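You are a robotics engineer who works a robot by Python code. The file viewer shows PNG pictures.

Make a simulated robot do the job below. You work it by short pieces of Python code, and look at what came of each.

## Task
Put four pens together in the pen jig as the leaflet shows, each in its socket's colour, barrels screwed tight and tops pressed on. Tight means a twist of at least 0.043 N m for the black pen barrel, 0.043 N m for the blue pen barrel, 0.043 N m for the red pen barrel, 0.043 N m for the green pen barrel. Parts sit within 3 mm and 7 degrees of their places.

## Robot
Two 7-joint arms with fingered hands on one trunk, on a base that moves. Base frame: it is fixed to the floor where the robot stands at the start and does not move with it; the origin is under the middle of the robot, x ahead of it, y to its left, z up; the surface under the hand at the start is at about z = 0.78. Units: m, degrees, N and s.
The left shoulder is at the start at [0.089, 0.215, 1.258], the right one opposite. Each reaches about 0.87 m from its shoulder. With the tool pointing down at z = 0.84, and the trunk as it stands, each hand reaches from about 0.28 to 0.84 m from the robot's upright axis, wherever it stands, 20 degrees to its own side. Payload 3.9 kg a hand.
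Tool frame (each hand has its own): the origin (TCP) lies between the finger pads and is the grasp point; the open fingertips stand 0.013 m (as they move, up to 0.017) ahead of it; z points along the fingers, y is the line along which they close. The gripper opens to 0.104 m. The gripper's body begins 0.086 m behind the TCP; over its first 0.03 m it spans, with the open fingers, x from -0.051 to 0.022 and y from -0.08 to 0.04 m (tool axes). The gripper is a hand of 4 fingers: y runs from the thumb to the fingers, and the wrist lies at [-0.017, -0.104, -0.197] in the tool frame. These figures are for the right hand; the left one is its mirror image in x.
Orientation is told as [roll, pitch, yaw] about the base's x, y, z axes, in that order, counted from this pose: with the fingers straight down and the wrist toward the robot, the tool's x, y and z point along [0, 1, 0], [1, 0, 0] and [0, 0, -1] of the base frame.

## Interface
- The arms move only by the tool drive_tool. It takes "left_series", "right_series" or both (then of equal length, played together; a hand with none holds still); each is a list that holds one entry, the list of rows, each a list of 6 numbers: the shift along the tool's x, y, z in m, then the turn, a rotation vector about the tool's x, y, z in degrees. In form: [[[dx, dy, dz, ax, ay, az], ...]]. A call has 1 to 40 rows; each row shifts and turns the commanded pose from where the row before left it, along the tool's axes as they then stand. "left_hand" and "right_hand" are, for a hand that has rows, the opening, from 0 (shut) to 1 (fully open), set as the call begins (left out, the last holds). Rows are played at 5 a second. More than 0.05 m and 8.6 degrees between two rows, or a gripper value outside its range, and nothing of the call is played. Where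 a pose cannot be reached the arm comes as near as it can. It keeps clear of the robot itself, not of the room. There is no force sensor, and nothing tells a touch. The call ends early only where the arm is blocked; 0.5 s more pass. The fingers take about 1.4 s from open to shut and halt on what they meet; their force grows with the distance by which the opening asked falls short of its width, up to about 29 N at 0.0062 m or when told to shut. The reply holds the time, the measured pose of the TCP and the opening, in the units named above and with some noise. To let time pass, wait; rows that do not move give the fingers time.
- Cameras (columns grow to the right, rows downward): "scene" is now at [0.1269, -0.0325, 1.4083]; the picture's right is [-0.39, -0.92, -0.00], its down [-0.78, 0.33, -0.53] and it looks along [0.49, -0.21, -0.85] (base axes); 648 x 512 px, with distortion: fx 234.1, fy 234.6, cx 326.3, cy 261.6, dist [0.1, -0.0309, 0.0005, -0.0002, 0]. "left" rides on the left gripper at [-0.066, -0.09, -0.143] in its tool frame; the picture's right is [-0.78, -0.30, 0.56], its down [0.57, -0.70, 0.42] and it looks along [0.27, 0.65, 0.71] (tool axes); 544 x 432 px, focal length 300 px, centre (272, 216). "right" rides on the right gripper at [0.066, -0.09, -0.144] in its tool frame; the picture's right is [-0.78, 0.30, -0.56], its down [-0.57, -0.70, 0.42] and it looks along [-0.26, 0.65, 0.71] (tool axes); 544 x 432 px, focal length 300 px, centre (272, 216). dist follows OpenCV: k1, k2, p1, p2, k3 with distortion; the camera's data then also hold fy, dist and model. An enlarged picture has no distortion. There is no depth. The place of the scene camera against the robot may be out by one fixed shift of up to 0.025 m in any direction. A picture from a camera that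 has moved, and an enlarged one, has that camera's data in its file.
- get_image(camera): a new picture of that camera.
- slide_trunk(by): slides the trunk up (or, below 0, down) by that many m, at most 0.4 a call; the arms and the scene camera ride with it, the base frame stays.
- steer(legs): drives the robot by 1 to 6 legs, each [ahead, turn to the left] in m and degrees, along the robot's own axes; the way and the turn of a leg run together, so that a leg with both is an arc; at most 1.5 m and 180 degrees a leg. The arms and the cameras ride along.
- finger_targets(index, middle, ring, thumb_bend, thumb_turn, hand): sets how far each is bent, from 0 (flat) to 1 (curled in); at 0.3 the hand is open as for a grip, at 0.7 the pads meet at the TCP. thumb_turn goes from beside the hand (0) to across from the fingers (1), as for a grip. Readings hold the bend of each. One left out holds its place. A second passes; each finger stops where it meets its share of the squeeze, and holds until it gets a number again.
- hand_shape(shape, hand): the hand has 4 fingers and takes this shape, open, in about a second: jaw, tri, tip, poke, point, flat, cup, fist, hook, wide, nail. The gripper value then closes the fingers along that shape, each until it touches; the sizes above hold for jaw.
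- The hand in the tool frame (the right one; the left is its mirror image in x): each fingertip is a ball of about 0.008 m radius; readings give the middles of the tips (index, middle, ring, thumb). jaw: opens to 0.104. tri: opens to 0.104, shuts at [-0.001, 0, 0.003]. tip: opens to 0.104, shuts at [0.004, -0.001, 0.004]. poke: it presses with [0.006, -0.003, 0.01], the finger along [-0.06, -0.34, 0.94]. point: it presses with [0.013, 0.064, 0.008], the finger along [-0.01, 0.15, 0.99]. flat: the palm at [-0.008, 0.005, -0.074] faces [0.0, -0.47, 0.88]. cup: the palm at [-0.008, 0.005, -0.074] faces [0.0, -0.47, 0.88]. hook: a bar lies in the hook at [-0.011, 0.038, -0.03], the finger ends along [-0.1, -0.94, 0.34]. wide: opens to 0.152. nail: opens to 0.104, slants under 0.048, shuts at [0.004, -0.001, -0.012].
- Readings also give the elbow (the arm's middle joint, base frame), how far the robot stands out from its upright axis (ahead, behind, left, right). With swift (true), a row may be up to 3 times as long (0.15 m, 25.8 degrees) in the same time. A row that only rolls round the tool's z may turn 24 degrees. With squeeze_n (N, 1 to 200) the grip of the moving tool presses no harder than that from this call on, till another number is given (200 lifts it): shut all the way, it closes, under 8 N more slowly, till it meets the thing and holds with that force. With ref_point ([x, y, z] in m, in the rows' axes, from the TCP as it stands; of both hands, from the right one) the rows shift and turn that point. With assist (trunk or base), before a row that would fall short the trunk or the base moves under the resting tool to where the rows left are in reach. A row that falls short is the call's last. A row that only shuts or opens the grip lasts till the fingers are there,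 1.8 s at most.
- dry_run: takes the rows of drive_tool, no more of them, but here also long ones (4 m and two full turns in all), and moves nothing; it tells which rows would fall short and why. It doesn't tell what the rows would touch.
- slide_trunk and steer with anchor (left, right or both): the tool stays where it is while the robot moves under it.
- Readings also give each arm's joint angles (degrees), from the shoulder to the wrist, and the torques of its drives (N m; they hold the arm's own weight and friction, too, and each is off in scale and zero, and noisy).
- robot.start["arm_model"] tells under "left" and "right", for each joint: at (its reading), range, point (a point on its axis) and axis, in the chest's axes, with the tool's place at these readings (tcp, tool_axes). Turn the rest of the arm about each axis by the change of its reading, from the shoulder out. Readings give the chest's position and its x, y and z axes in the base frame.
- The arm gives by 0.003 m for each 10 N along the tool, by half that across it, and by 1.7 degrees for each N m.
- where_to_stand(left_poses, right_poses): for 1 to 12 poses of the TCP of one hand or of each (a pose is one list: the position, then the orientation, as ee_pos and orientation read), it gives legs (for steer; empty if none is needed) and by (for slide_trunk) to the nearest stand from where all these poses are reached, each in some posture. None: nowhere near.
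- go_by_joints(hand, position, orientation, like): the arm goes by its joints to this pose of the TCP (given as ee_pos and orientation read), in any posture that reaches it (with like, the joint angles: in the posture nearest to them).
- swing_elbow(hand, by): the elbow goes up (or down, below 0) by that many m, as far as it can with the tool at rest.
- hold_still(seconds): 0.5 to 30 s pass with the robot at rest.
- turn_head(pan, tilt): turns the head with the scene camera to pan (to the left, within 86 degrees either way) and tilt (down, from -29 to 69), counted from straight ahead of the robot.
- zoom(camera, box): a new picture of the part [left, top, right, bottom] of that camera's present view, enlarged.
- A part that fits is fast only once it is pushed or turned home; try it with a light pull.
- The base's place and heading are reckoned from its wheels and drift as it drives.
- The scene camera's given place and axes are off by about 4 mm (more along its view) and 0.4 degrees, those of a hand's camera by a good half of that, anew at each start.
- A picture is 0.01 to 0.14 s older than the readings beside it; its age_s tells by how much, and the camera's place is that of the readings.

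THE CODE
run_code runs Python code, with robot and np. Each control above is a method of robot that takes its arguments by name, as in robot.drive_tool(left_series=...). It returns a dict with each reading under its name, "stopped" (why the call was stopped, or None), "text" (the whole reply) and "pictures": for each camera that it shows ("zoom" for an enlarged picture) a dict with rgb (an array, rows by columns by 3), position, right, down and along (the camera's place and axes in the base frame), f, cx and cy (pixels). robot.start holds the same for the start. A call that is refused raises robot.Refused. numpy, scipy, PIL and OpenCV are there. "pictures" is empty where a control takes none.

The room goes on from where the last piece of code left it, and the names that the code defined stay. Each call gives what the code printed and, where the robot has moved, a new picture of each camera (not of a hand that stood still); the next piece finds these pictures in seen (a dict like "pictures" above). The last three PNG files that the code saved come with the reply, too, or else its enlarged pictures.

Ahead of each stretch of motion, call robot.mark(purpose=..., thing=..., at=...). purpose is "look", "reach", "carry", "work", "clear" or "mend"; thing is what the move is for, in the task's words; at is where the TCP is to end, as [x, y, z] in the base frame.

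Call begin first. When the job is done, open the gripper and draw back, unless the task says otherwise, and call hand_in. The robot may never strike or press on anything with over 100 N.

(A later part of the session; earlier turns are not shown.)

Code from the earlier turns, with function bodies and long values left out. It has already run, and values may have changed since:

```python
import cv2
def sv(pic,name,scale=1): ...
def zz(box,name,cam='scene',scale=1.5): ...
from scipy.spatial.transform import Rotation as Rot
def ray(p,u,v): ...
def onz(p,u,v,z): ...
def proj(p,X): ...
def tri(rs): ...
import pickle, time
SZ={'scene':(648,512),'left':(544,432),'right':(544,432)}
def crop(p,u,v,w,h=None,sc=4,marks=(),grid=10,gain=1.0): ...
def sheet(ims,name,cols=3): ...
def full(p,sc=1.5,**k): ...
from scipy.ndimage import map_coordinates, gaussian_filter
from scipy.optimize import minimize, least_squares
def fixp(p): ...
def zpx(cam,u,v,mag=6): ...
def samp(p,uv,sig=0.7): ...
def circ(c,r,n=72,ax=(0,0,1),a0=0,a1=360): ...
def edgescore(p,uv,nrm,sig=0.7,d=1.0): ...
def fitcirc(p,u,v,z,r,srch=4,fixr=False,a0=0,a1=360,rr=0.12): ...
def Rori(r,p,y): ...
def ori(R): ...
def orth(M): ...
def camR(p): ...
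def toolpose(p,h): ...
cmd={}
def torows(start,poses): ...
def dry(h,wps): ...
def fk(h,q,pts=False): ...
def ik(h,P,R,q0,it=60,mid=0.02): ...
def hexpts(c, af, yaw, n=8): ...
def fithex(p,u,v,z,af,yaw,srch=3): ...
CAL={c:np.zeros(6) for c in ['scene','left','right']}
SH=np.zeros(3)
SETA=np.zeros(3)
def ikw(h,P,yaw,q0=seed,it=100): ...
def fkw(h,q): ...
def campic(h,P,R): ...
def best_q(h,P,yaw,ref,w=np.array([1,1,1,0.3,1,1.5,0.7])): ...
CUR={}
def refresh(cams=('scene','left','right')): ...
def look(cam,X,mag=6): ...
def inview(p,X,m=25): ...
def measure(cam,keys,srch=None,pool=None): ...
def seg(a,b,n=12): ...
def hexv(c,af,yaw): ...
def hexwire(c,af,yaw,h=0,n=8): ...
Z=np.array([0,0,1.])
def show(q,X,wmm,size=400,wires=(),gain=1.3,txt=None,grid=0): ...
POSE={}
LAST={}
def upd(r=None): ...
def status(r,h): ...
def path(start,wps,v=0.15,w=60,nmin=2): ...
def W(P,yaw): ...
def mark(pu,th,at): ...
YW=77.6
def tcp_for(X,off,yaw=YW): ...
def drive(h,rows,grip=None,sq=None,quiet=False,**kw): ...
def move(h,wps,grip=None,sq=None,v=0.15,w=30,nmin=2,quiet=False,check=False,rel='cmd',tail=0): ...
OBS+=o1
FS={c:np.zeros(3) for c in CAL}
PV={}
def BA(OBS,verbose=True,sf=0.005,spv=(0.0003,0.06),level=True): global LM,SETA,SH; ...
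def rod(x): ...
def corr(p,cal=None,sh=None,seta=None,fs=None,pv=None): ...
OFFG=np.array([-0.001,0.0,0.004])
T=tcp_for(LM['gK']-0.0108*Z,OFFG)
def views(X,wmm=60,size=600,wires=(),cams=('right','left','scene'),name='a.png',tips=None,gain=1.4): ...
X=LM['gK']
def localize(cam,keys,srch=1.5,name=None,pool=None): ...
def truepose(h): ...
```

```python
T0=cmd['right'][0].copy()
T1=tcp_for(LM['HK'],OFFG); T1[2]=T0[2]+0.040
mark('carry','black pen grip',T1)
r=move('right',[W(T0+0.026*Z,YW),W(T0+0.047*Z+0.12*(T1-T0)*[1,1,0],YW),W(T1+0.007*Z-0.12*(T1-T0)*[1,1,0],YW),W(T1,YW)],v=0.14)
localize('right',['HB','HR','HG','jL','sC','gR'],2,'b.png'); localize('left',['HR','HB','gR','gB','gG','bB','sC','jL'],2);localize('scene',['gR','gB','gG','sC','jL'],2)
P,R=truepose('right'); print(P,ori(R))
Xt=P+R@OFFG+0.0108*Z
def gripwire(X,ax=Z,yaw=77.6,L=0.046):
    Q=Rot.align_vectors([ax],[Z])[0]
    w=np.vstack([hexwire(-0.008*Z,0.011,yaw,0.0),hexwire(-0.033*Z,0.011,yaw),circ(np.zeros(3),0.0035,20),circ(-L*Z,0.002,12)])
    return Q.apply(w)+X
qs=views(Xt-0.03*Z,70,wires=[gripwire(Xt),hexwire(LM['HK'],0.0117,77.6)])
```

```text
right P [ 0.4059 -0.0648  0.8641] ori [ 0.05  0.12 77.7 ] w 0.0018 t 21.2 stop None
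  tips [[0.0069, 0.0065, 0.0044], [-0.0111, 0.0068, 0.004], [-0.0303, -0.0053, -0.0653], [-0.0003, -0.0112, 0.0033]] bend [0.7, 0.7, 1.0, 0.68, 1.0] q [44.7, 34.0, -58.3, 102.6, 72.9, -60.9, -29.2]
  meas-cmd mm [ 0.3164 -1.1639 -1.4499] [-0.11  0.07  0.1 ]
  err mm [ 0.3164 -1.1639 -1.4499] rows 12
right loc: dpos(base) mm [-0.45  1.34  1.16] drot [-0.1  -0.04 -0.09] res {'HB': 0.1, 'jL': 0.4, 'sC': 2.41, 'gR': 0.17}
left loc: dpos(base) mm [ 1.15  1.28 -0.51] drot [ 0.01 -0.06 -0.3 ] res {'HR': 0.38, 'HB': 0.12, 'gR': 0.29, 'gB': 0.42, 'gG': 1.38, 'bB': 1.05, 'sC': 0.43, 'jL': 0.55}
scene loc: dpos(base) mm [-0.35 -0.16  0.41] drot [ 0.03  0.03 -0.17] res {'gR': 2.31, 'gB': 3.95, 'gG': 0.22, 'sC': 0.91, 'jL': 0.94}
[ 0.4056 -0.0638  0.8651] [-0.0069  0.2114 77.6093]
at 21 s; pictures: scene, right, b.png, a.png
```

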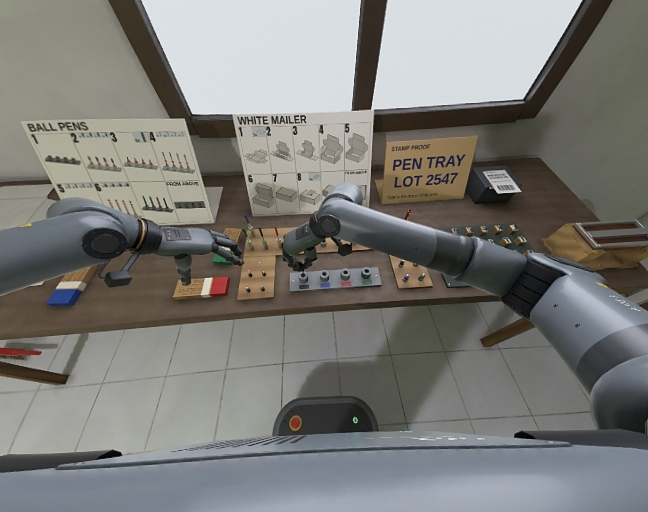

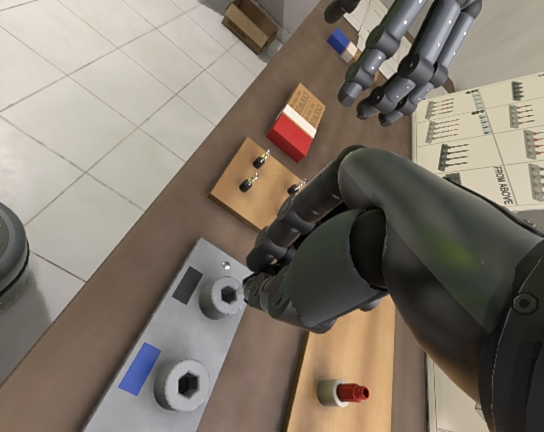

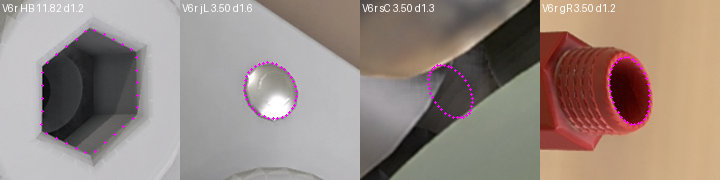

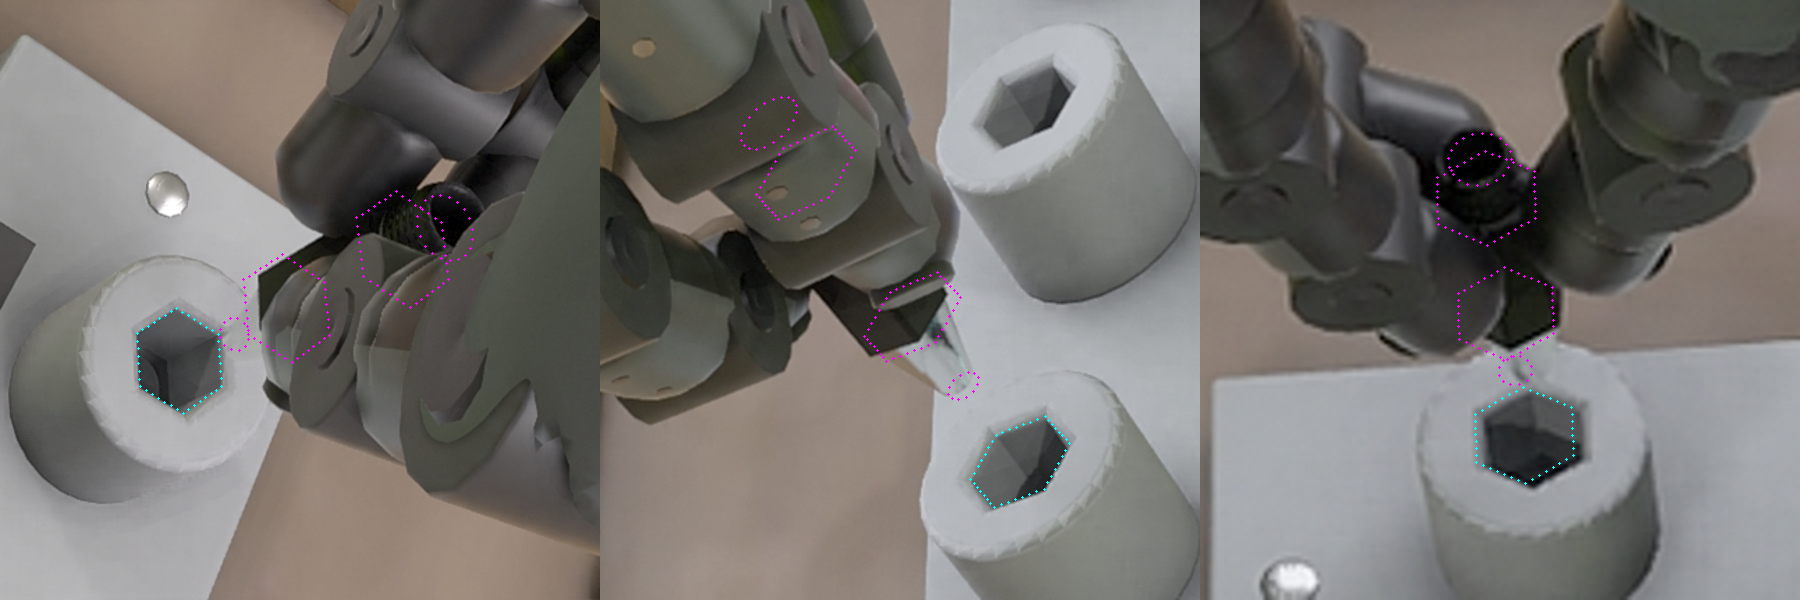

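```python
def unit(v): v=np.array(v,float); return v/np.linalg.norm(v)
def edges(model,C):
    """model: list of primitives in part frame (z up); C: camera in part frame. returns pts,tangents"""
    P=[];T=[]
    for m in model:
        k=m[0]
        if k in('circ','near','far'):
            _,z,r=m[:3]; n=m[3] if len(m)>3 else 28
            az=np.arctan2(C[1],C[0])
            a=az+(np.linspace(0,2*np.pi,n,endpoint=False) if k=='circ' else np.linspace(-1.35,1.35,n//2)+(np.pi if k=='far' else 0))
            P.append(np.c_[r*np.cos(a),r*np.sin(a),np.full(len(a),z)]);T.append(np.c_[-np.sin(a),np.cos(a),0*a])
        elif k=='sil':
            _,z0,r0,z1,r1=m[:5]; n=m[5] if len(m)>5 else max(4,int(abs(z1-z0)/0.001))
            rho=np.hypot(C[0],C[1]); az=np.arctan2(C[1],C[0]); sl=(r1-r0)/(z1-z0)
            c=(r0+sl*(C[2]-z0))/rho
            if abs(c)<1:
                for sg in(-1,1):
                    a=az+sg*np.arccos(c); e=np.array([np.cos(a),np.sin(a),0]); A_=e*r0+Z*z0;B_=e*r1+Z*z1
                    P.append(np.linspace(A_,B_,n));T.append(np.tile(unit(B_-A_),(n,1)))
        elif k in('hex','hexnear','hexfar','hexv'):
            z,af=m[1],m[2]; V=hexv(Z*z,af,0); vis=[unit((V[i]+V[(i+1)%6])*[1,1,0])@unit(C*[1,1,0]) for i in range(6)]
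            for i in range(6):
                if k=='hexv':
                    if max(vis[i],vis[i-1])>0.15:
                        n=int(abs(m[3]-z)/0.0015); P.append(np.linspace(V[i],V[i]+Z*(m[3]-z),n));T.append(np.tile(Z,(n,1)))
                elif k=='hex' or (k=='hexnear' and vis[i]>0.1) or (k=='hexfar' and vis[i]<0.3):
                    P.append(np.linspace(V[i],V[(i+1)%6],9)[1:-1]);T.append(np.tile(unit(V[(i+1)%6]-V[i]),(7,1)))
    return np.vstack(P),np.vstack(T)
def capsules(h):
    P,R=cmd[h]; t=np.array(LAST[h][h+'_fingertips']); out=[]
    for i in range(4):
        d=unit([0,0.5,-0.87]) if i<3 else unit([0,-0.55,-0.83])
        out.append((P+R@t[i],P+R@(t[i]+0.012*d),0.0087 if i<3 else 0.0098)); out.append((P+R@(t[i]+0.016*d),P+R@(t[i]+0.07*d),0.0115 if i<3 else 0.013))
    return out
def occl(C,P,caps):
    bad=np.zeros(len(P),bool); D=P-C; L=np.linalg.norm(D,axis=1); D=D/L[:,None]
    for a,b,r in caps:
        for x in np.linspace(a,b,max(2,int(np.linalg.norm(b-a)/(0.4*r))+1)):
            t=D@(x-C); d2=np.sum((x-C)**2)-t*t
            bad|=(d2<r*r)&(t-np.sqrt(np.maximum(r*r-d2,0))<L-0.0003)
    return bad
def escore(q,P,T,sig,off=(0,0)):
    uv=proj(q,P)+off; t=proj(q,P+1e-4*T)+off-uv; t/=np.linalg.norm(t,axis=1)[:,None]+1e-12; n=np.c_[t[:,1],-t[:,0]]
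    d=max(1.0,sig); raw=q['raw']; key='s%.1f'%sig
    if key not in raw: raw[key]=gaussian_filter((raw['rgb'].astype(np.float32)/255)**0.6*255,(sig,sig,0))
    g=raw[key]; U=np.vstack([uv+d*n,uv-d*n,uv+d*t,uv-d*t]).astype(np.float32)
    I=np.stack([map_coordinates(g[...,c],[U[:,1],U[:,0]],order=1,mode='nearest') for c in range(3)],1).reshape(4,-1,3)
    e=np.maximum(np.linalg.norm(I[0]-I[1],axis=1)-np.linalg.norm(I[2]-I[3],axis=1),0)
    H,W_=g.shape[:2]; ok=(uv[:,0]>1)&(uv[:,0]<W_-2)&(uv[:,1]>1)&(uv[:,1]<H-2)
    return ok*e/(e+20)
def place(model,X,R,q,caps):
    P,T=edges(model,R.T@(q['position']-X)); Pw=P@R.T+X
    ok=~occl(q['position'],Pw,caps) if caps else np.ones(len(P),bool)
    return P[ok],T[ok]
def pmm(q,X): return q['f']/((np.array(X)-q['position'])@q['along'])/1000
def register(q,statics,caps,srch=1.8):
    """shift picture so that static models fit"""
    P=[];T=[]
    for model,X,R in statics:
        a,b=place(model,X,R,q,caps); P.append(a@R.T+X);T.append(b@R.T)
    P=np.vstack(P);T=np.vstack(T); mm=pmm(q,statics[0][1]); s1=round(max(0.8,0.15*mm),1)
    gs=np.arange(-srch*mm,srch*mm+.01,max(0.8,0.2*mm))
    b=max((escore(q,P,T,s1,(i,j)).mean(),i,j) for i in gs for j in gs)
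    x=np.array(b[1:]); o=minimize(lambda x:-escore(q,P,T,0.8,x).mean(),x,method='Nelder-Mead',options=dict(initial_simplex=np.vstack([x,x+np.eye(2)*0.7]),xatol=0.03,fatol=1e-5))
    q['cx']+=o.x[0];q['cy']+=o.x[1]; q['static']=P; q['reg']=(o.x/mm,-o.fun,len(P)); return q
def Rz(a): return rod([0,0,np.radians(a)])
def fitpart(qs,model,X0,R_0,caps,sd=(0.0015,0.0015,0.0015,3,3,0),piv=0.0,nstart=12,seed_=0):
    """pose of part; turn about the point piv on its axis"""
    sd=np.array(sd,float); free=sd>0; rs=np.random.RandomState(seed_)
    def pose(y):
        x=np.zeros(6); x[free]=y*sd[free]; R=rod(np.radians(x[3:]))@R_0; return X0+R_0@(Z*piv)+x[:3]-R@(Z*piv),R
    y=np.zeros(free.sum())
    for stage,sg in enumerate([0.35,0.15,0.0]):
        X,R=pose(y); E=[place(model,X,R,q,caps) for q in qs]
        sigs=[round(max(0.8,sg*pmm(q,X0)),1) for q in qs]
        def f(y):
            X,R=pose(y); return -sum(escore(q,P@R.T+X,T@R.T,s_).sum() for q,(P,T),s_ in zip(qs,E,sigs) if len(P))+0.6*y@y
        starts=[y]
        if stage==0:
            c=[rs.randn(len(y))*0.7 for _ in range(25*nstart)]; c.sort(key=f); starts+=c[:3]
        o=min((minimize(f,s_,method='Powell',options=dict(xtol=0.02,ftol=1e-3,direc=np.eye(len(y))*0.1)) if 0 else minimize(f,s_,method='Nelder-Mead',options=dict(initial_simplex=np.vstack([s_,s_+np.eye(len(y))*[0.3,0.15,0.06][stage]]),xatol=0.01,fatol=0.01,maxfev=400)) for s_ in starts),key=lambda o:o.fun); y=o.x
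    X,R=pose(y); E=[place(model,X,R,q,caps) for q in qs]
    for q,(P,T) in zip(qs,E): q['part']=P@R.T+X; q['psc']=(round(float(escore(q,P@R.T+X,T@R.T,0.8).mean()),2) if len(P) else 0,len(P))
    return X,R
def shots(X,cams,wmm=45):
    qs=[]
    for c in cams:
        PV.pop(CUR[c]['view'],None)
        d=(np.array(X)-corr(CUR[c])['position'])@corr(CUR[c])['along']; mag=min(6,(SZ[c][1]*d/(wmm*1e-3))/CUR[c]['f'])
        qs.append(corr(look(c,X,max(1.5,mag))))
    return qs
def showfit(qs,X,wmm,name='a.png',size=520,gain=1.4,extra=()):
    sheet([show(q,X,wmm,size,[w for w in [q.get('part'),q.get('static'),*extra] if w is not None and len(w)],gain=gain) for q in qs],name,3)
SOCK=[('hexfar',0,0.0117),('hex',0.0009,0.0132),('circ',0.0009,0.0133,40)]
caps=capsules('right')
qs=shots(LM['HK']+0.018*Z,['right','left','scene'],60)
for q in qs: register(q,[(SOCK,LM['HK'],Rz(77.6))],caps); print(q['reg'])
def GRIP(hb=-0.032,L=-0.046): return [('circ',0,0.0035),('hexnear',-0.008,0.011),('hexv',-0.009,0.011,hb),('hexnear',hb,0.011),('sil',hb-0.003,0.0038,L,0.002),('near',L,0.002,12)]
t0=time.time()
Xg,Rg=fitpart(qs,GRIP(),Xt,Rz(77.6),caps,sd=(0.0015,0.0015,0.0015,3,3,5),piv=-0.011); print(Xg,np.degrees(Rot.from_matrix(Rg@Rz(-77.6)).as_rotvec()),[q['psc'] for q in qs],time.time()-t0)
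showfit(qs,LM['HK']+0.024*Z,60,size=640)
```

```text
(array([-0.5649,  0.8851]), np.float64(0.4316161572933197), 104)
(array([-0.4204, -0.3202]), np.float64(0.4828336238861084), 110)
(array([0.4212, 0.2298]), np.float64(0.6625416278839111), 110)
[ 0.4077 -0.0624  0.8732] [-2.8458  0.5161  0.4129] [(0.21, 63), (0.45, 57), (0.57, 76)] 1.4941363334655762
at 21 s; pictures: a.png
```

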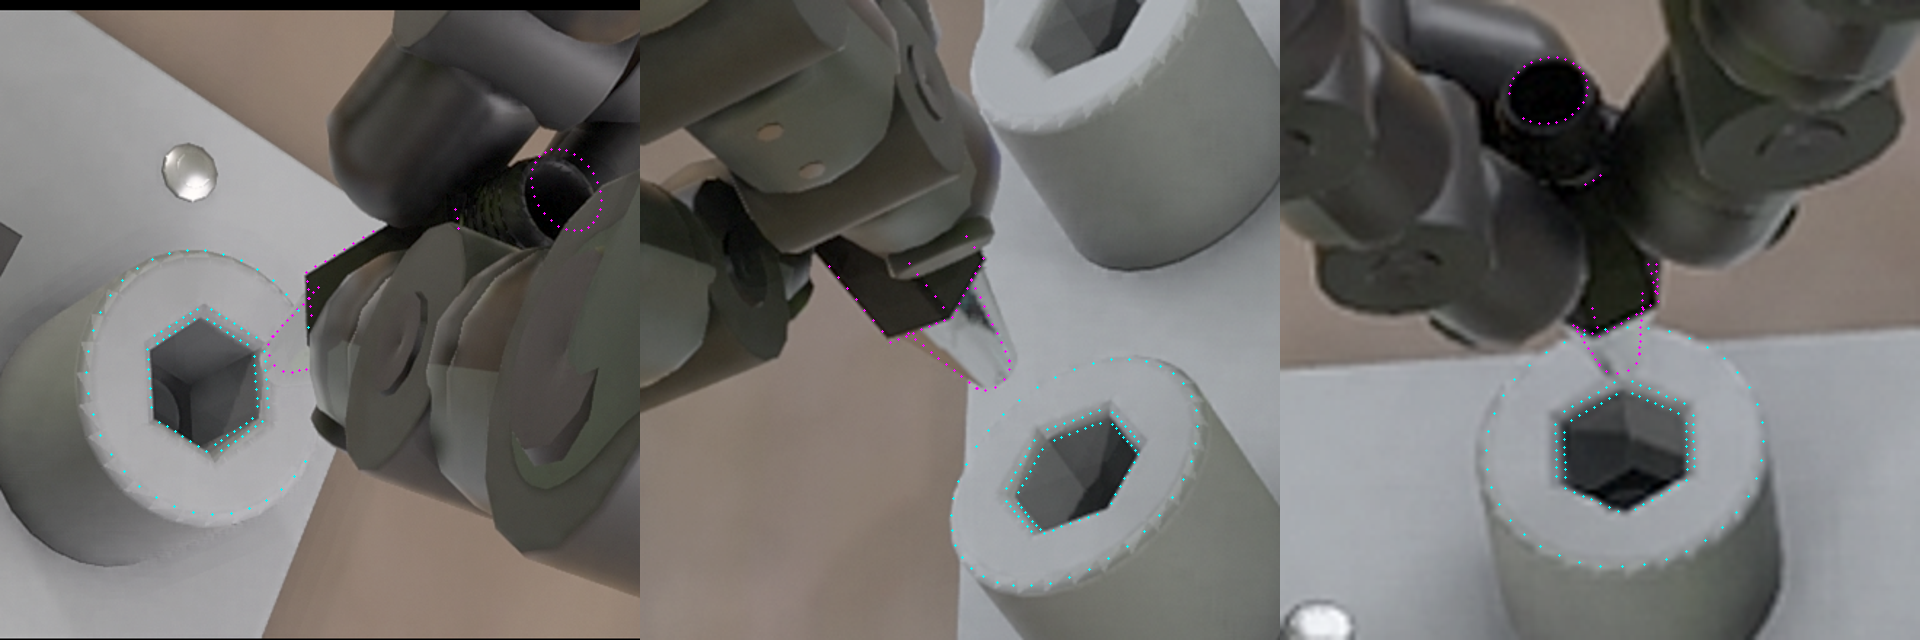

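```python
base=[q['raw'] for q in qs]
def sockm(x): return [('hexfar',0,0.0117),('hex',x[0]*1e-3,x[1]*1e-3),('circ',x[0]*1e-3,x[2]*1e-3,40)]
best=[]
for x in [(a,b,c) for a in (0.8,1.1) for b in (13.0,13.4) for c in (13.0,13.3,13.6,14)]:
    sc=[register(corr(p),[(sockm(x),LM['HK'],Rz(77.6))],caps,1.2)['reg'][1] for p in base]; best.append((round(sum(sc),3),x))
best.sort(reverse=True); print(best[:5]); SOCK=sockm(best[0][1])
qs=[register(corr(p),[(SOCK,LM['HK'],Rz(77.6))],caps) for p in base]
def GRIP(hb=-0.032,L=-0.046,af=0.011): return [('circ',0,0.0035,40),('hexnear',-0.008,af),('hexv',-0.009,af,hb),('hexnear',hb,af),('sil',hb-0.003,0.0036,L,0.002),('near',L,0.002,12)]
for hb,L in [(-0.028,-0.042),(-0.029,-0.043),(-0.030,-0.044),(-0.031,-0.045)]:
    Xg,Rg=fitpart(qs,GRIP(hb,L),Xt,Rz(77.6),caps,sd=(0.0015,0.0015,0.0015,3,3,5),piv=-0.011); print(hb,Xg,np.degrees(Rot.from_matrix(Rg@Rz(-77.6)).as_rotvec()),[q['psc'] for q in qs],Xg+Rg@Z*hb-LM['HK'])
    if hb==-0.030: showfit(qs,LM['HK']+0.024*Z,60,size=640)
```

```text
[(np.float64(1.635), (0.8, 13.0, 13.6)), (np.float64(1.613), (0.8, 13.0, 13.3)), (np.float64(1.605), (1.1, 13.0, 13.6)), (np.float64(1.583), (0.8, 13.0, 14)), (np.float64(1.575), (0.8, 13.4, 13.6))]
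-0.028 [ 0.4096 -0.0627  0.8691] [-3.2987  5.4807 -3.2948] [(0.27, 60), (0.39, 58), (0.55, 81)] [ 0.0004 -0.0004  0.0302]
-0.029 [ 0.409  -0.0626  0.8701] [-3.0361  3.9208 -1.9978] [(0.31, 69), (0.46, 57), (0.57, 87)] [ 0.0005 -0.0003  0.0302]
-0.03 [ 0.4085 -0.0626  0.871 ] [-3.4092  2.7406 -4.9761] [(0.36, 77), (0.48, 57), (0.6, 88)] [ 0.0005 -0.0005  0.0301]
-0.031 [ 0.408  -0.0627  0.872 ] [-3.1647  1.6273 -2.4811] [(0.37, 78), (0.47, 57), (0.59, 90)] [ 0.0005 -0.0006  0.03  ]
at 21 s; pictures: a.png
```

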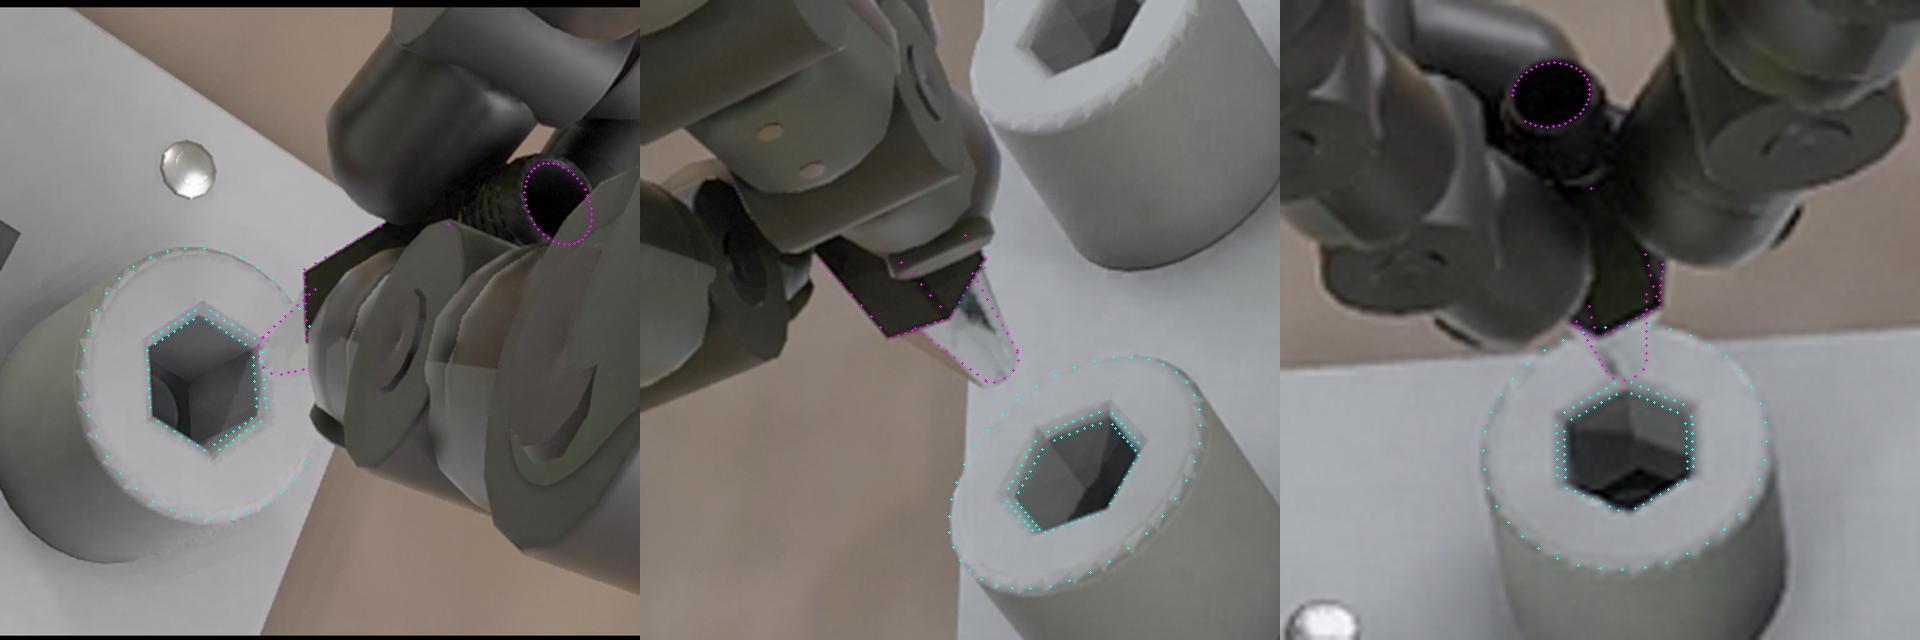

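```python
GRIPM=GRIP(-0.0305,-0.0455)
Xg,Rg=fitpart(qs,GRIPM,Xt,Rz(77.6),caps,sd=(0.0015,0.0015,0.0015,3,3,4),piv=-0.011); print(Xg,np.degrees(Rot.from_matrix(Rg@Rz(-77.6)).as_rotvec()))
def inhand(h,X,R):
    P,Rt=cmd[h]; return Rt.T@(X-P),Rt.T@R
def toolfor(ih,X,R):
    Rt=R@ih[1].T; return (X-Rt@ih[0],Rt)
ih=inhand('right',Xg,Rg); print(ih[0]); IH_G=ih
def gpose(k,hz): return toolfor(ih,LM[k]+Z*(hz+0.0305),Rz(77.6))
mark('carry','black pen grip',gpose('HK',-0.008)[0])
r=move('right',[gpose('HK',0.016),gpose('HK',0.003),gpose('HK',-0.008)],v=0.03,w=10)
caps=capsules('right')
qs=shots(LM['HK']+0.005*Z,['right','left','scene'],55)
showfit(qs,LM['HK']+0.005*Z,50,size=500)
```

```text
[ 0.4083 -0.0628  0.8715] [-3.1092  2.2593 -3.3353]
[-0.0025  0.0014 -0.006 ]
right P [ 0.4044 -0.0633  0.8272] ori [-1.36 -3.46 80.66] w 0.0041 t 23.5 stop None
  tips [[0.0074, 0.0068, 0.0039], [-0.0113, 0.0073, 0.0032], [-0.0303, -0.0053, -0.0653], [-0.0008, -0.0117, 0.0019]] bend [0.7, 0.71, 1.0, 0.67, 1.0] q [41.2, 33.1, -59.0, 98.8, 74.9, -56.1, -39.1]
  meas-cmd mm [ 0.3463  1.1395 -0.27  ] [ 0.03  0.28 -0.3 ]
  err mm [ 0.3463  1.1395 -0.27  ] rows 10
at 23 s; pictures: scene, right, a.png
```

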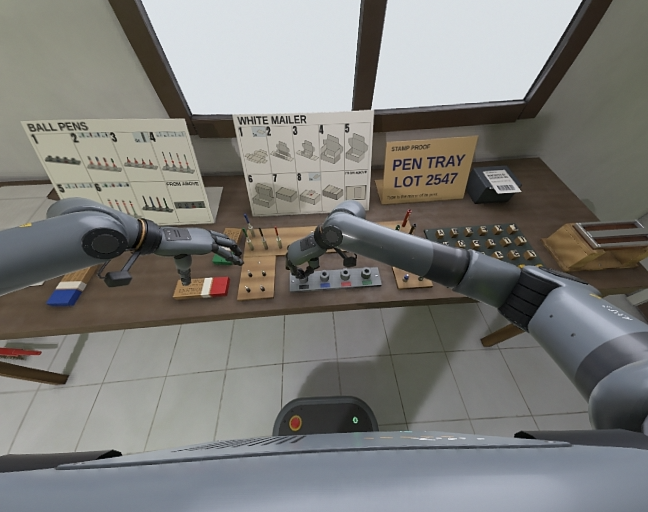

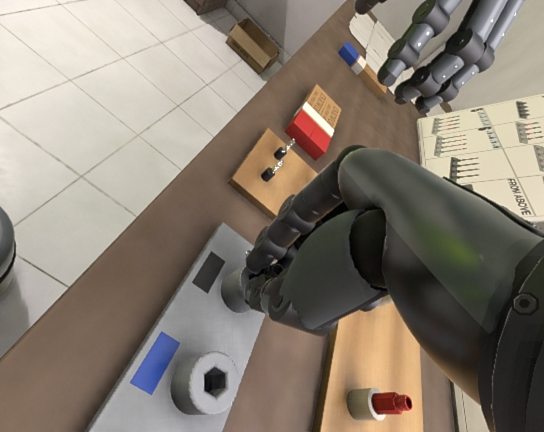

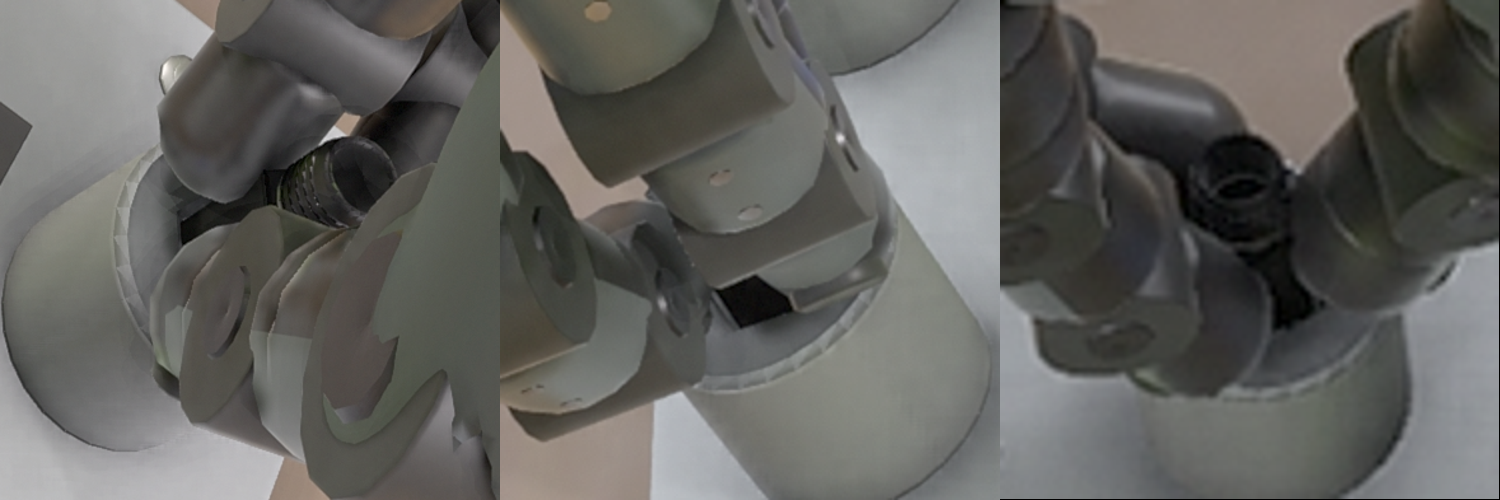

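```python
def jigstat(ks): return [(SOCK,LM[k],Rz(77.6)) for k in ks]
def topfit(k,cams=('right','left','scene'),z0=0.017,caps=None,name='a.png',sdz=0.003,others=()):
    X0=LM[k]+z0*Z
    qs=shots(X0-0.006*Z,cams,60)
    for q in qs: register(q,[([('near',0.0008,0.0136,40),('circ',0.0008,0.0136,30)],LM[k],Rz(77.6))]+jigstat(others),caps)
    X,R=fitpart(qs,[('circ',0,0.0035,40),('far',-0.0003,0.0042,24),('hexnear',-0.008,0.011),('hexv',-0.009,0.011,-0.014)],X0,Rz(77.6),caps,sd=(0.0005,0.0005,sdz,1,1,2))
    print(k,'top rel. socket mm',((X-LM[k])*1e3).round(2),'rot',np.degrees(Rot.from_matrix(R@Rz(-77.6)).as_rotvec()).round(1),[q['psc'] for q in qs],[q['reg'][0].round(1) for q in qs])
    if name: showfit(qs,X0-0.006*Z,45,name,size=420)
    return X,qs
P0=cmd['right'][0].copy()
mark('clear','black pen grip',P0+0.04*Z)
r=drive('right',[[0.]*6],grip=0.22,quiet=True)
r=move('right',[W(P0+0.04*Z+[0.003,-0.006,0],YW)],v=0.1)
X,qs=topfit('HK',caps=capsules('right'))
```

```text
right P [ 0.4069 -0.0683  0.866 ] ori [ 0.19 -0.12 77.57] w 0.0246 t 25.8 stop None
  tips [[0.0094, 0.0198, 0.0036], [-0.0113, 0.0187, 0.0036], [-0.0298, -0.0071, -0.054], [-0.0012, -0.0211, 0.0028]] bend [0.61, 0.61, 0.95, 0.6, 1.0] q [44.5, 34.4, -57.6, 102.4, 73.5, -61.2, -30.0]
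  meas-cmd mm [-0.1526  2.1634 -1.503 ] [ 0.15  0.16 -0.03]
  err mm [-0.1526  2.1634 -1.503 ] rows 3
HK top rel. socket mm [ 0.03  0.32 22.74] rot [-0.8 -0.2  0.8] [(0.54, 75), (0.68, 75), (0.62, 82)] [array([-1.1,  0. ]), array([-0.4, -0.3]), array([0. , 0.5])]
at 26 s; pictures: scene, right, a.png
```

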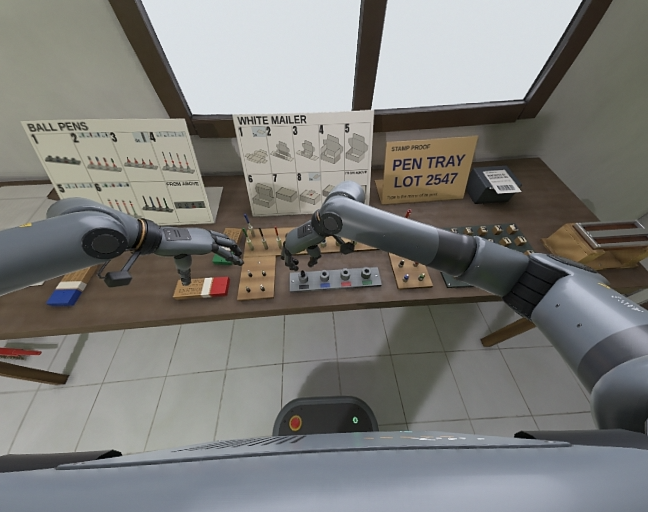

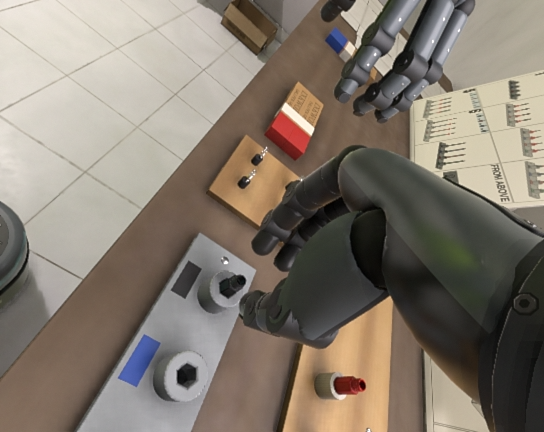

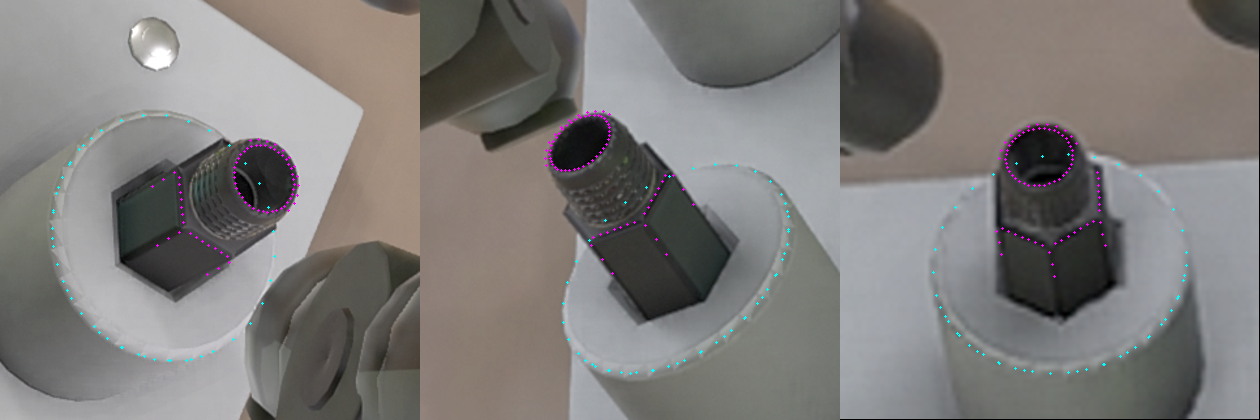

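```python
p=zpx('scene',178,165); p2=zpx('scene',158,205); p3=zpx('scene',104,163)
def cen(p,u,v):
    o,d=ray(CUR['scene'],u,v); return proj(p,o+d)[0]
ims=[crop(p,*cen(p,178,163),230,200,sc=3,grid=0,gain=1.2),crop(p2,*cen(p2,158,205),230,200,sc=3,grid=0,gain=1.2),crop(p3,*cen(p3,104,163),230,200,sc=3,grid=0,gain=1.2)]
sheet(ims,'a.png',3)
ims=[]
for p,k,uv in OBS:
    if k=='HG' and p['view'] in('V1r','V3r'):
        q=corr(p);X=LM[k]; ims.append(show(q,X,22,500,[hexwire(X-d*Z,0.0117,77.6) for d in (0,0.008,0.013)],gain=1.8))
q=register(shots(LM['HB'],['right'],30)[0],jigstat(['HB']),None); X=LM['HB']; ims.append(show(q,X,22,500,[hexwire(X-d*Z,0.0117,77.6) for d in (0,0.008,0.013)]+[circ(X-0.013*Z,0.0042,30),circ(X-0.023*Z,0.0027,30)],gain=2.2))
sheet(ims,'b.png',3)
```

```text
at 26 s; pictures: b.png
```

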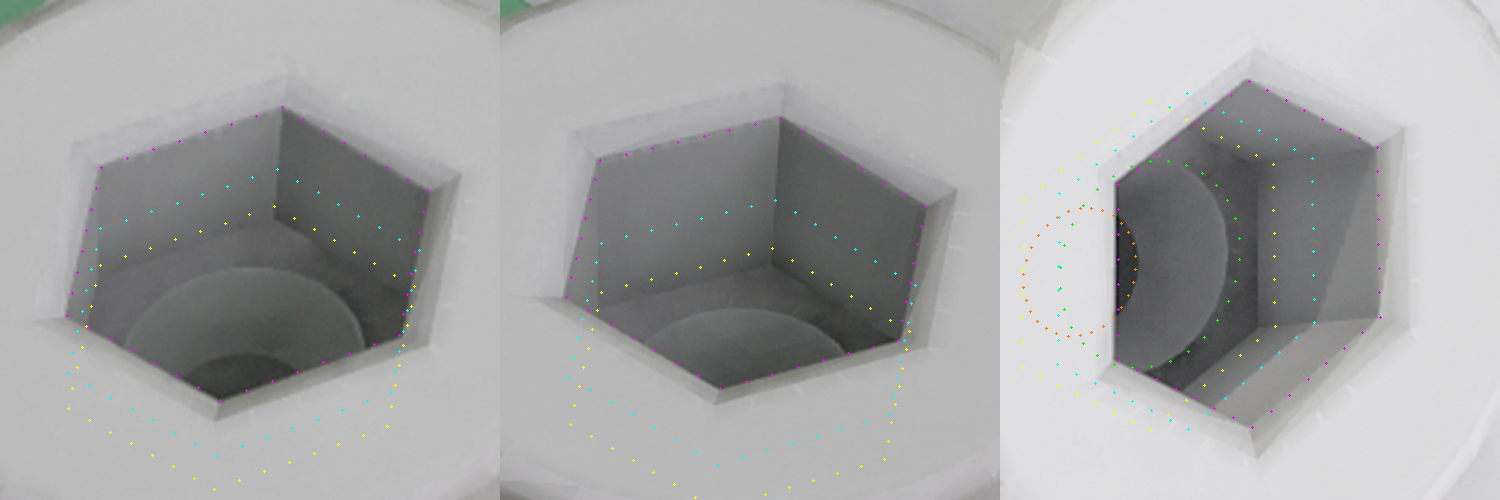

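View /workdir/runs/start0/a.png

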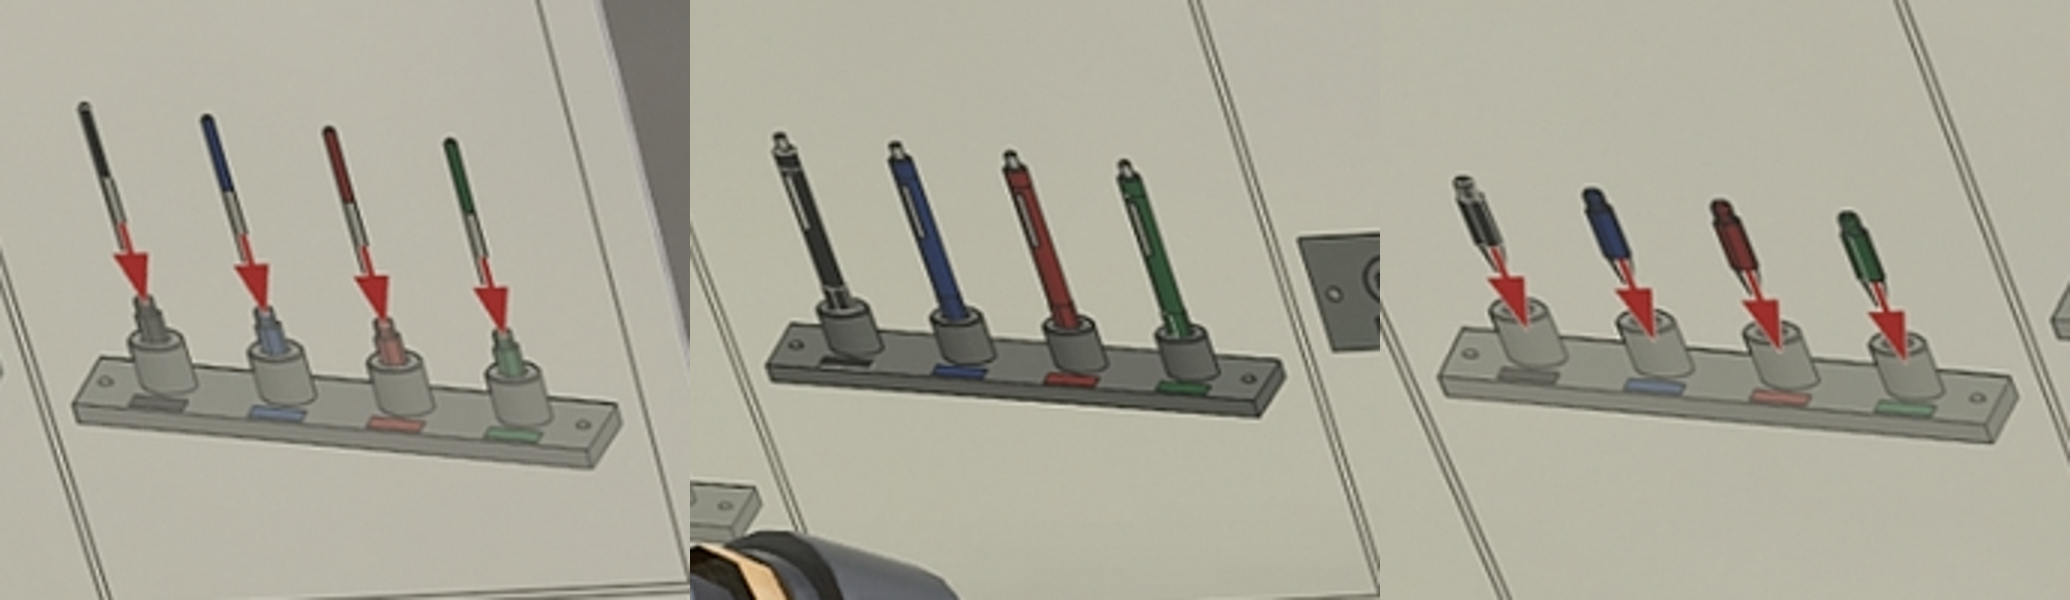

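```python
def stack(cam,u,v,n=4):
    ps=[zpx(cam,u,v) for i in range(n)]; p=ps[0]; p['rgb']=np.mean([x['rgb'] for x in ps],0).astype(np.uint8); return p
p=stack('scene',178,168); c=cen(p,178.5,169)
sheet([crop(p,c[0],c[1],180,70,sc=10,grid=5,gain=1.0)],'a.png')
p2=stack('scene',158,205); c=cen(p2,159,208)
sheet([crop(p2,c[0],c[1],180,60,sc=10,grid=5,gain=1.0)],'b.png')
```

```text
at 26 s; pictures: a.png, b.png
```

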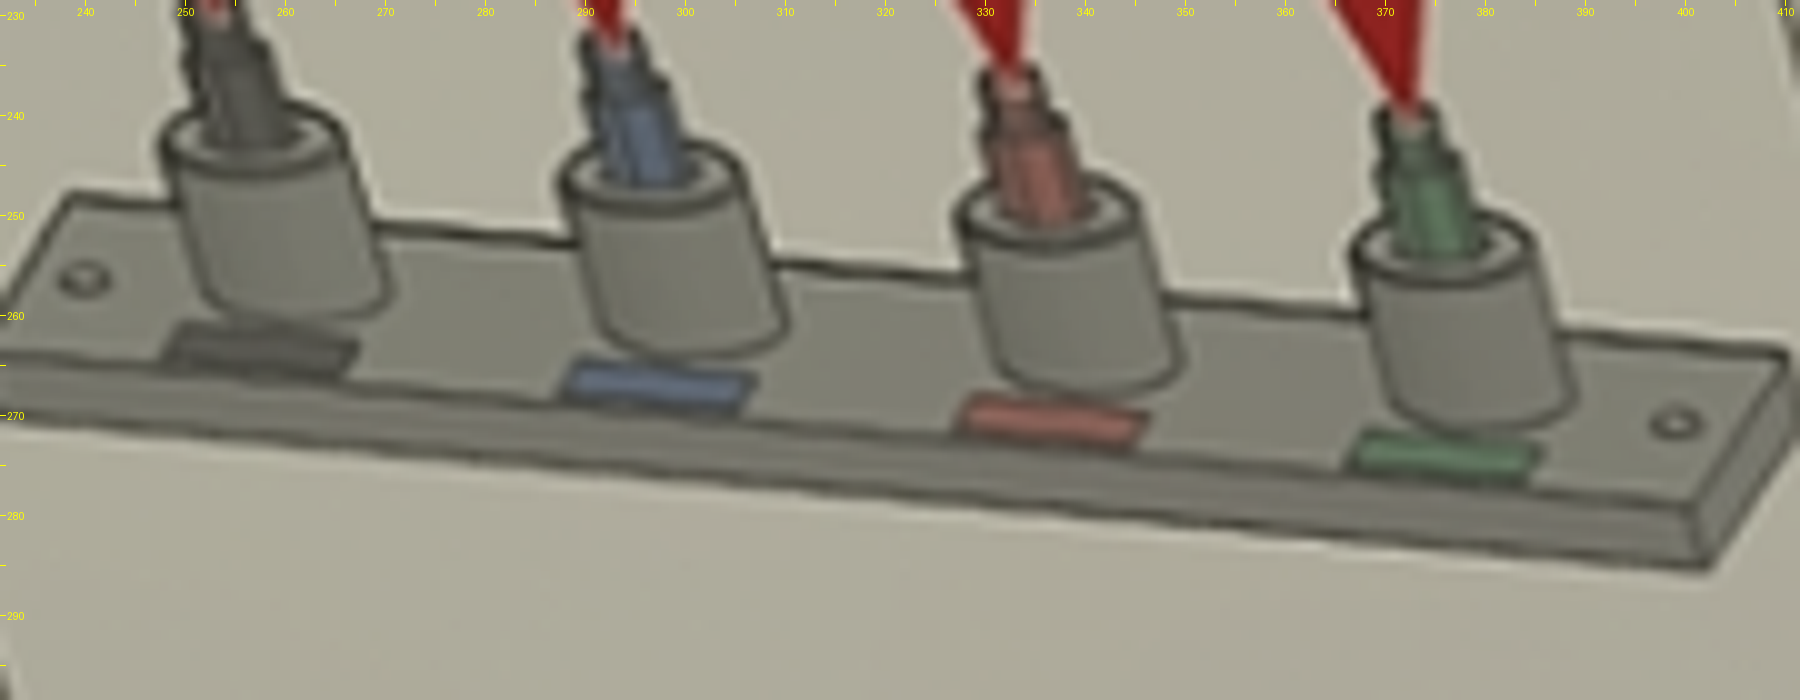

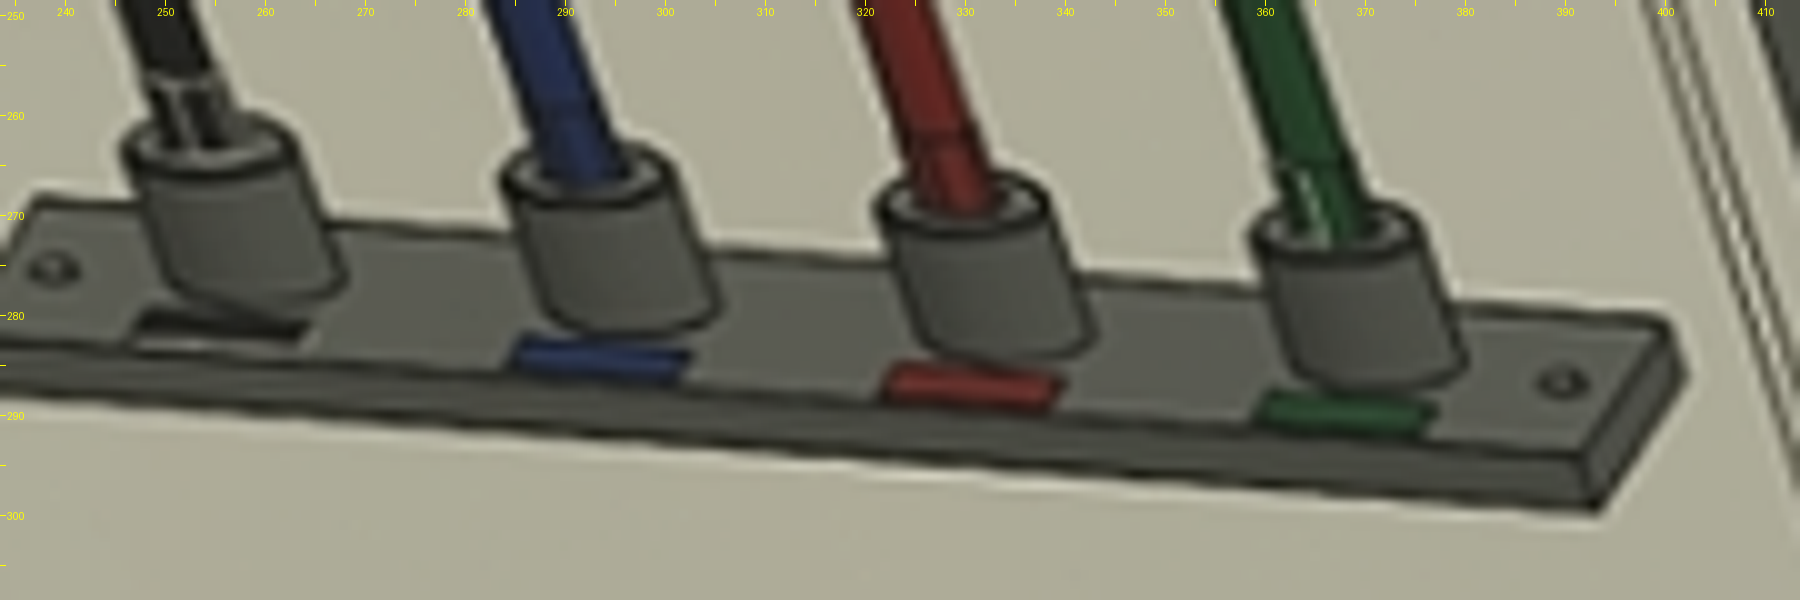

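```python
OFFG=np.array([-0.002,0.0005,0.004]); COL=dict(K='black',B='blue',R='red',G='green')
def arc(h,T,yaw,zc,up=0.012,dn=0.022):
    """waypoints: rise, cross at height zc, come down on T"""
    P0=cmd[h][0]; y0=ori(cmd[h][1])[2]; d=(T-P0)*[1,1,0]; L=np.linalg.norm(d); a=min(0.3,0.02/max(L,1e-3)); w=[]
    if zc-P0[2]>up+0.004: w.append((np.r_[P0[:2],zc-up],cmd[h][1]))
    if zc-P0[2]>0.004: w.append(W(np.r_[(P0+a*d)[:2],zc],y0+a*(yaw-y0)))
    w.append(W(np.r_[(T-a*d)[:2],zc],yaw-a*(yaw-y0)))
    if zc-T[2]>dn: w.append(W(np.r_[T[:2],zc-0.010],yaw))
    w.append(W(T,yaw)); return w
def fetch_grip(c):
    T=tcp_for(LM['g'+c]-0.0108*Z,OFFG); th=COL[c]+' pen grip'
    mark('reach',th,T); move('right',arc('right',T,YW,0.864),grip=0.22,v=0.13,quiet=True)
    drive('right',[[0.]*6],grip=0,sq=10)
    T1=tcp_for(LM['H'+c],OFFG); T1[2]=T[2]+0.034
    mark('carry',th,T1); move('right',arc('right',T1,YW,T[2]+0.044,up=0.018),v=0.13,quiet=True)
    return meas_grip(c)
def meas_grip(c):
    global ih,qs
    k='H'+c; caps=capsules('right'); P,R=cmd['right']
    qs=shots(LM[k]+0.02*Z,['right','left','scene'],60)
    for q in qs: register(q,jigstat([k]),caps)
    Xg,Rg=fitpart(qs,GRIPM,P+R@[-0.0023,0.001,-0.0063],rod(np.radians([-1.5,1,0]))@Rz(77.6),caps,sd=(0.0012,0.0012,0.001,2.5,2.5,4),piv=-0.011)
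    ih=inhand('right',Xg,Rg); print('hex foot rel',((Xg-Rg@Z*0.0305-LM[k])*1e3).round(2),'rot',np.degrees(Rot.from_matrix(Rg@Rz(-77.6)).as_rotvec()).round(1),'inhand',ih[0],[q['psc'] for q in qs],[(q['reg'][0].round(1),round(q['reg'][1],2)) for q in qs])
    showfit(qs,LM[k]+0.022*Z,55,size=500)
def put_grip(c):
    k='H'+c; th=COL[c]+' pen grip'
    mark('carry',th,gpose(k,-0.0078)[0])
    move('right',[gpose(k,0.014),gpose(k,0.003),gpose(k,-0.0078)],v=0.03,w=10)
    P0=cmd['right'][0].copy(); mark('clear',th,P0+0.035*Z)
    drive('right',[[0.]*6],grip=0.22,quiet=True)
fetch_grip('B')
```

```text
right P [ 0.5115 -0.1567  0.8249] ori [ 0.08 -0.12 77.63] w 0.0062 t 29.2 stop None
  tips [[0.0071, 0.0064, 0.0029], [-0.011, 0.0073, 0.0032], [-0.0295, -0.0069, -0.0558], [0.001, -0.0126, 0.0024]] bend [0.7, 0.7, 0.96, 0.66, 1.0] q [52.8, 24.7, -52.0, 65.2, 87.2, -64.6, -58.8]
  meas-cmd mm [-0.4195  0.5015 -0.6099] [0.13 0.05 0.03]
hex foot rel [ 0.45  1.42 24.25] rot [ 0.5 -0.1 -0.6] inhand [-0.0021  0.0017 -0.0062] [(0.44, 78), (0.41, 69), (0.57, 74)] [(array([-0.2, -0.4]), np.float64(0.43)), (array([-0.6, -0.4]), np.float64(0.49)), (array([-0.2,  0. ]), np.float64(0.59))]
at 31 s; pictures: scene, right, a.png
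```

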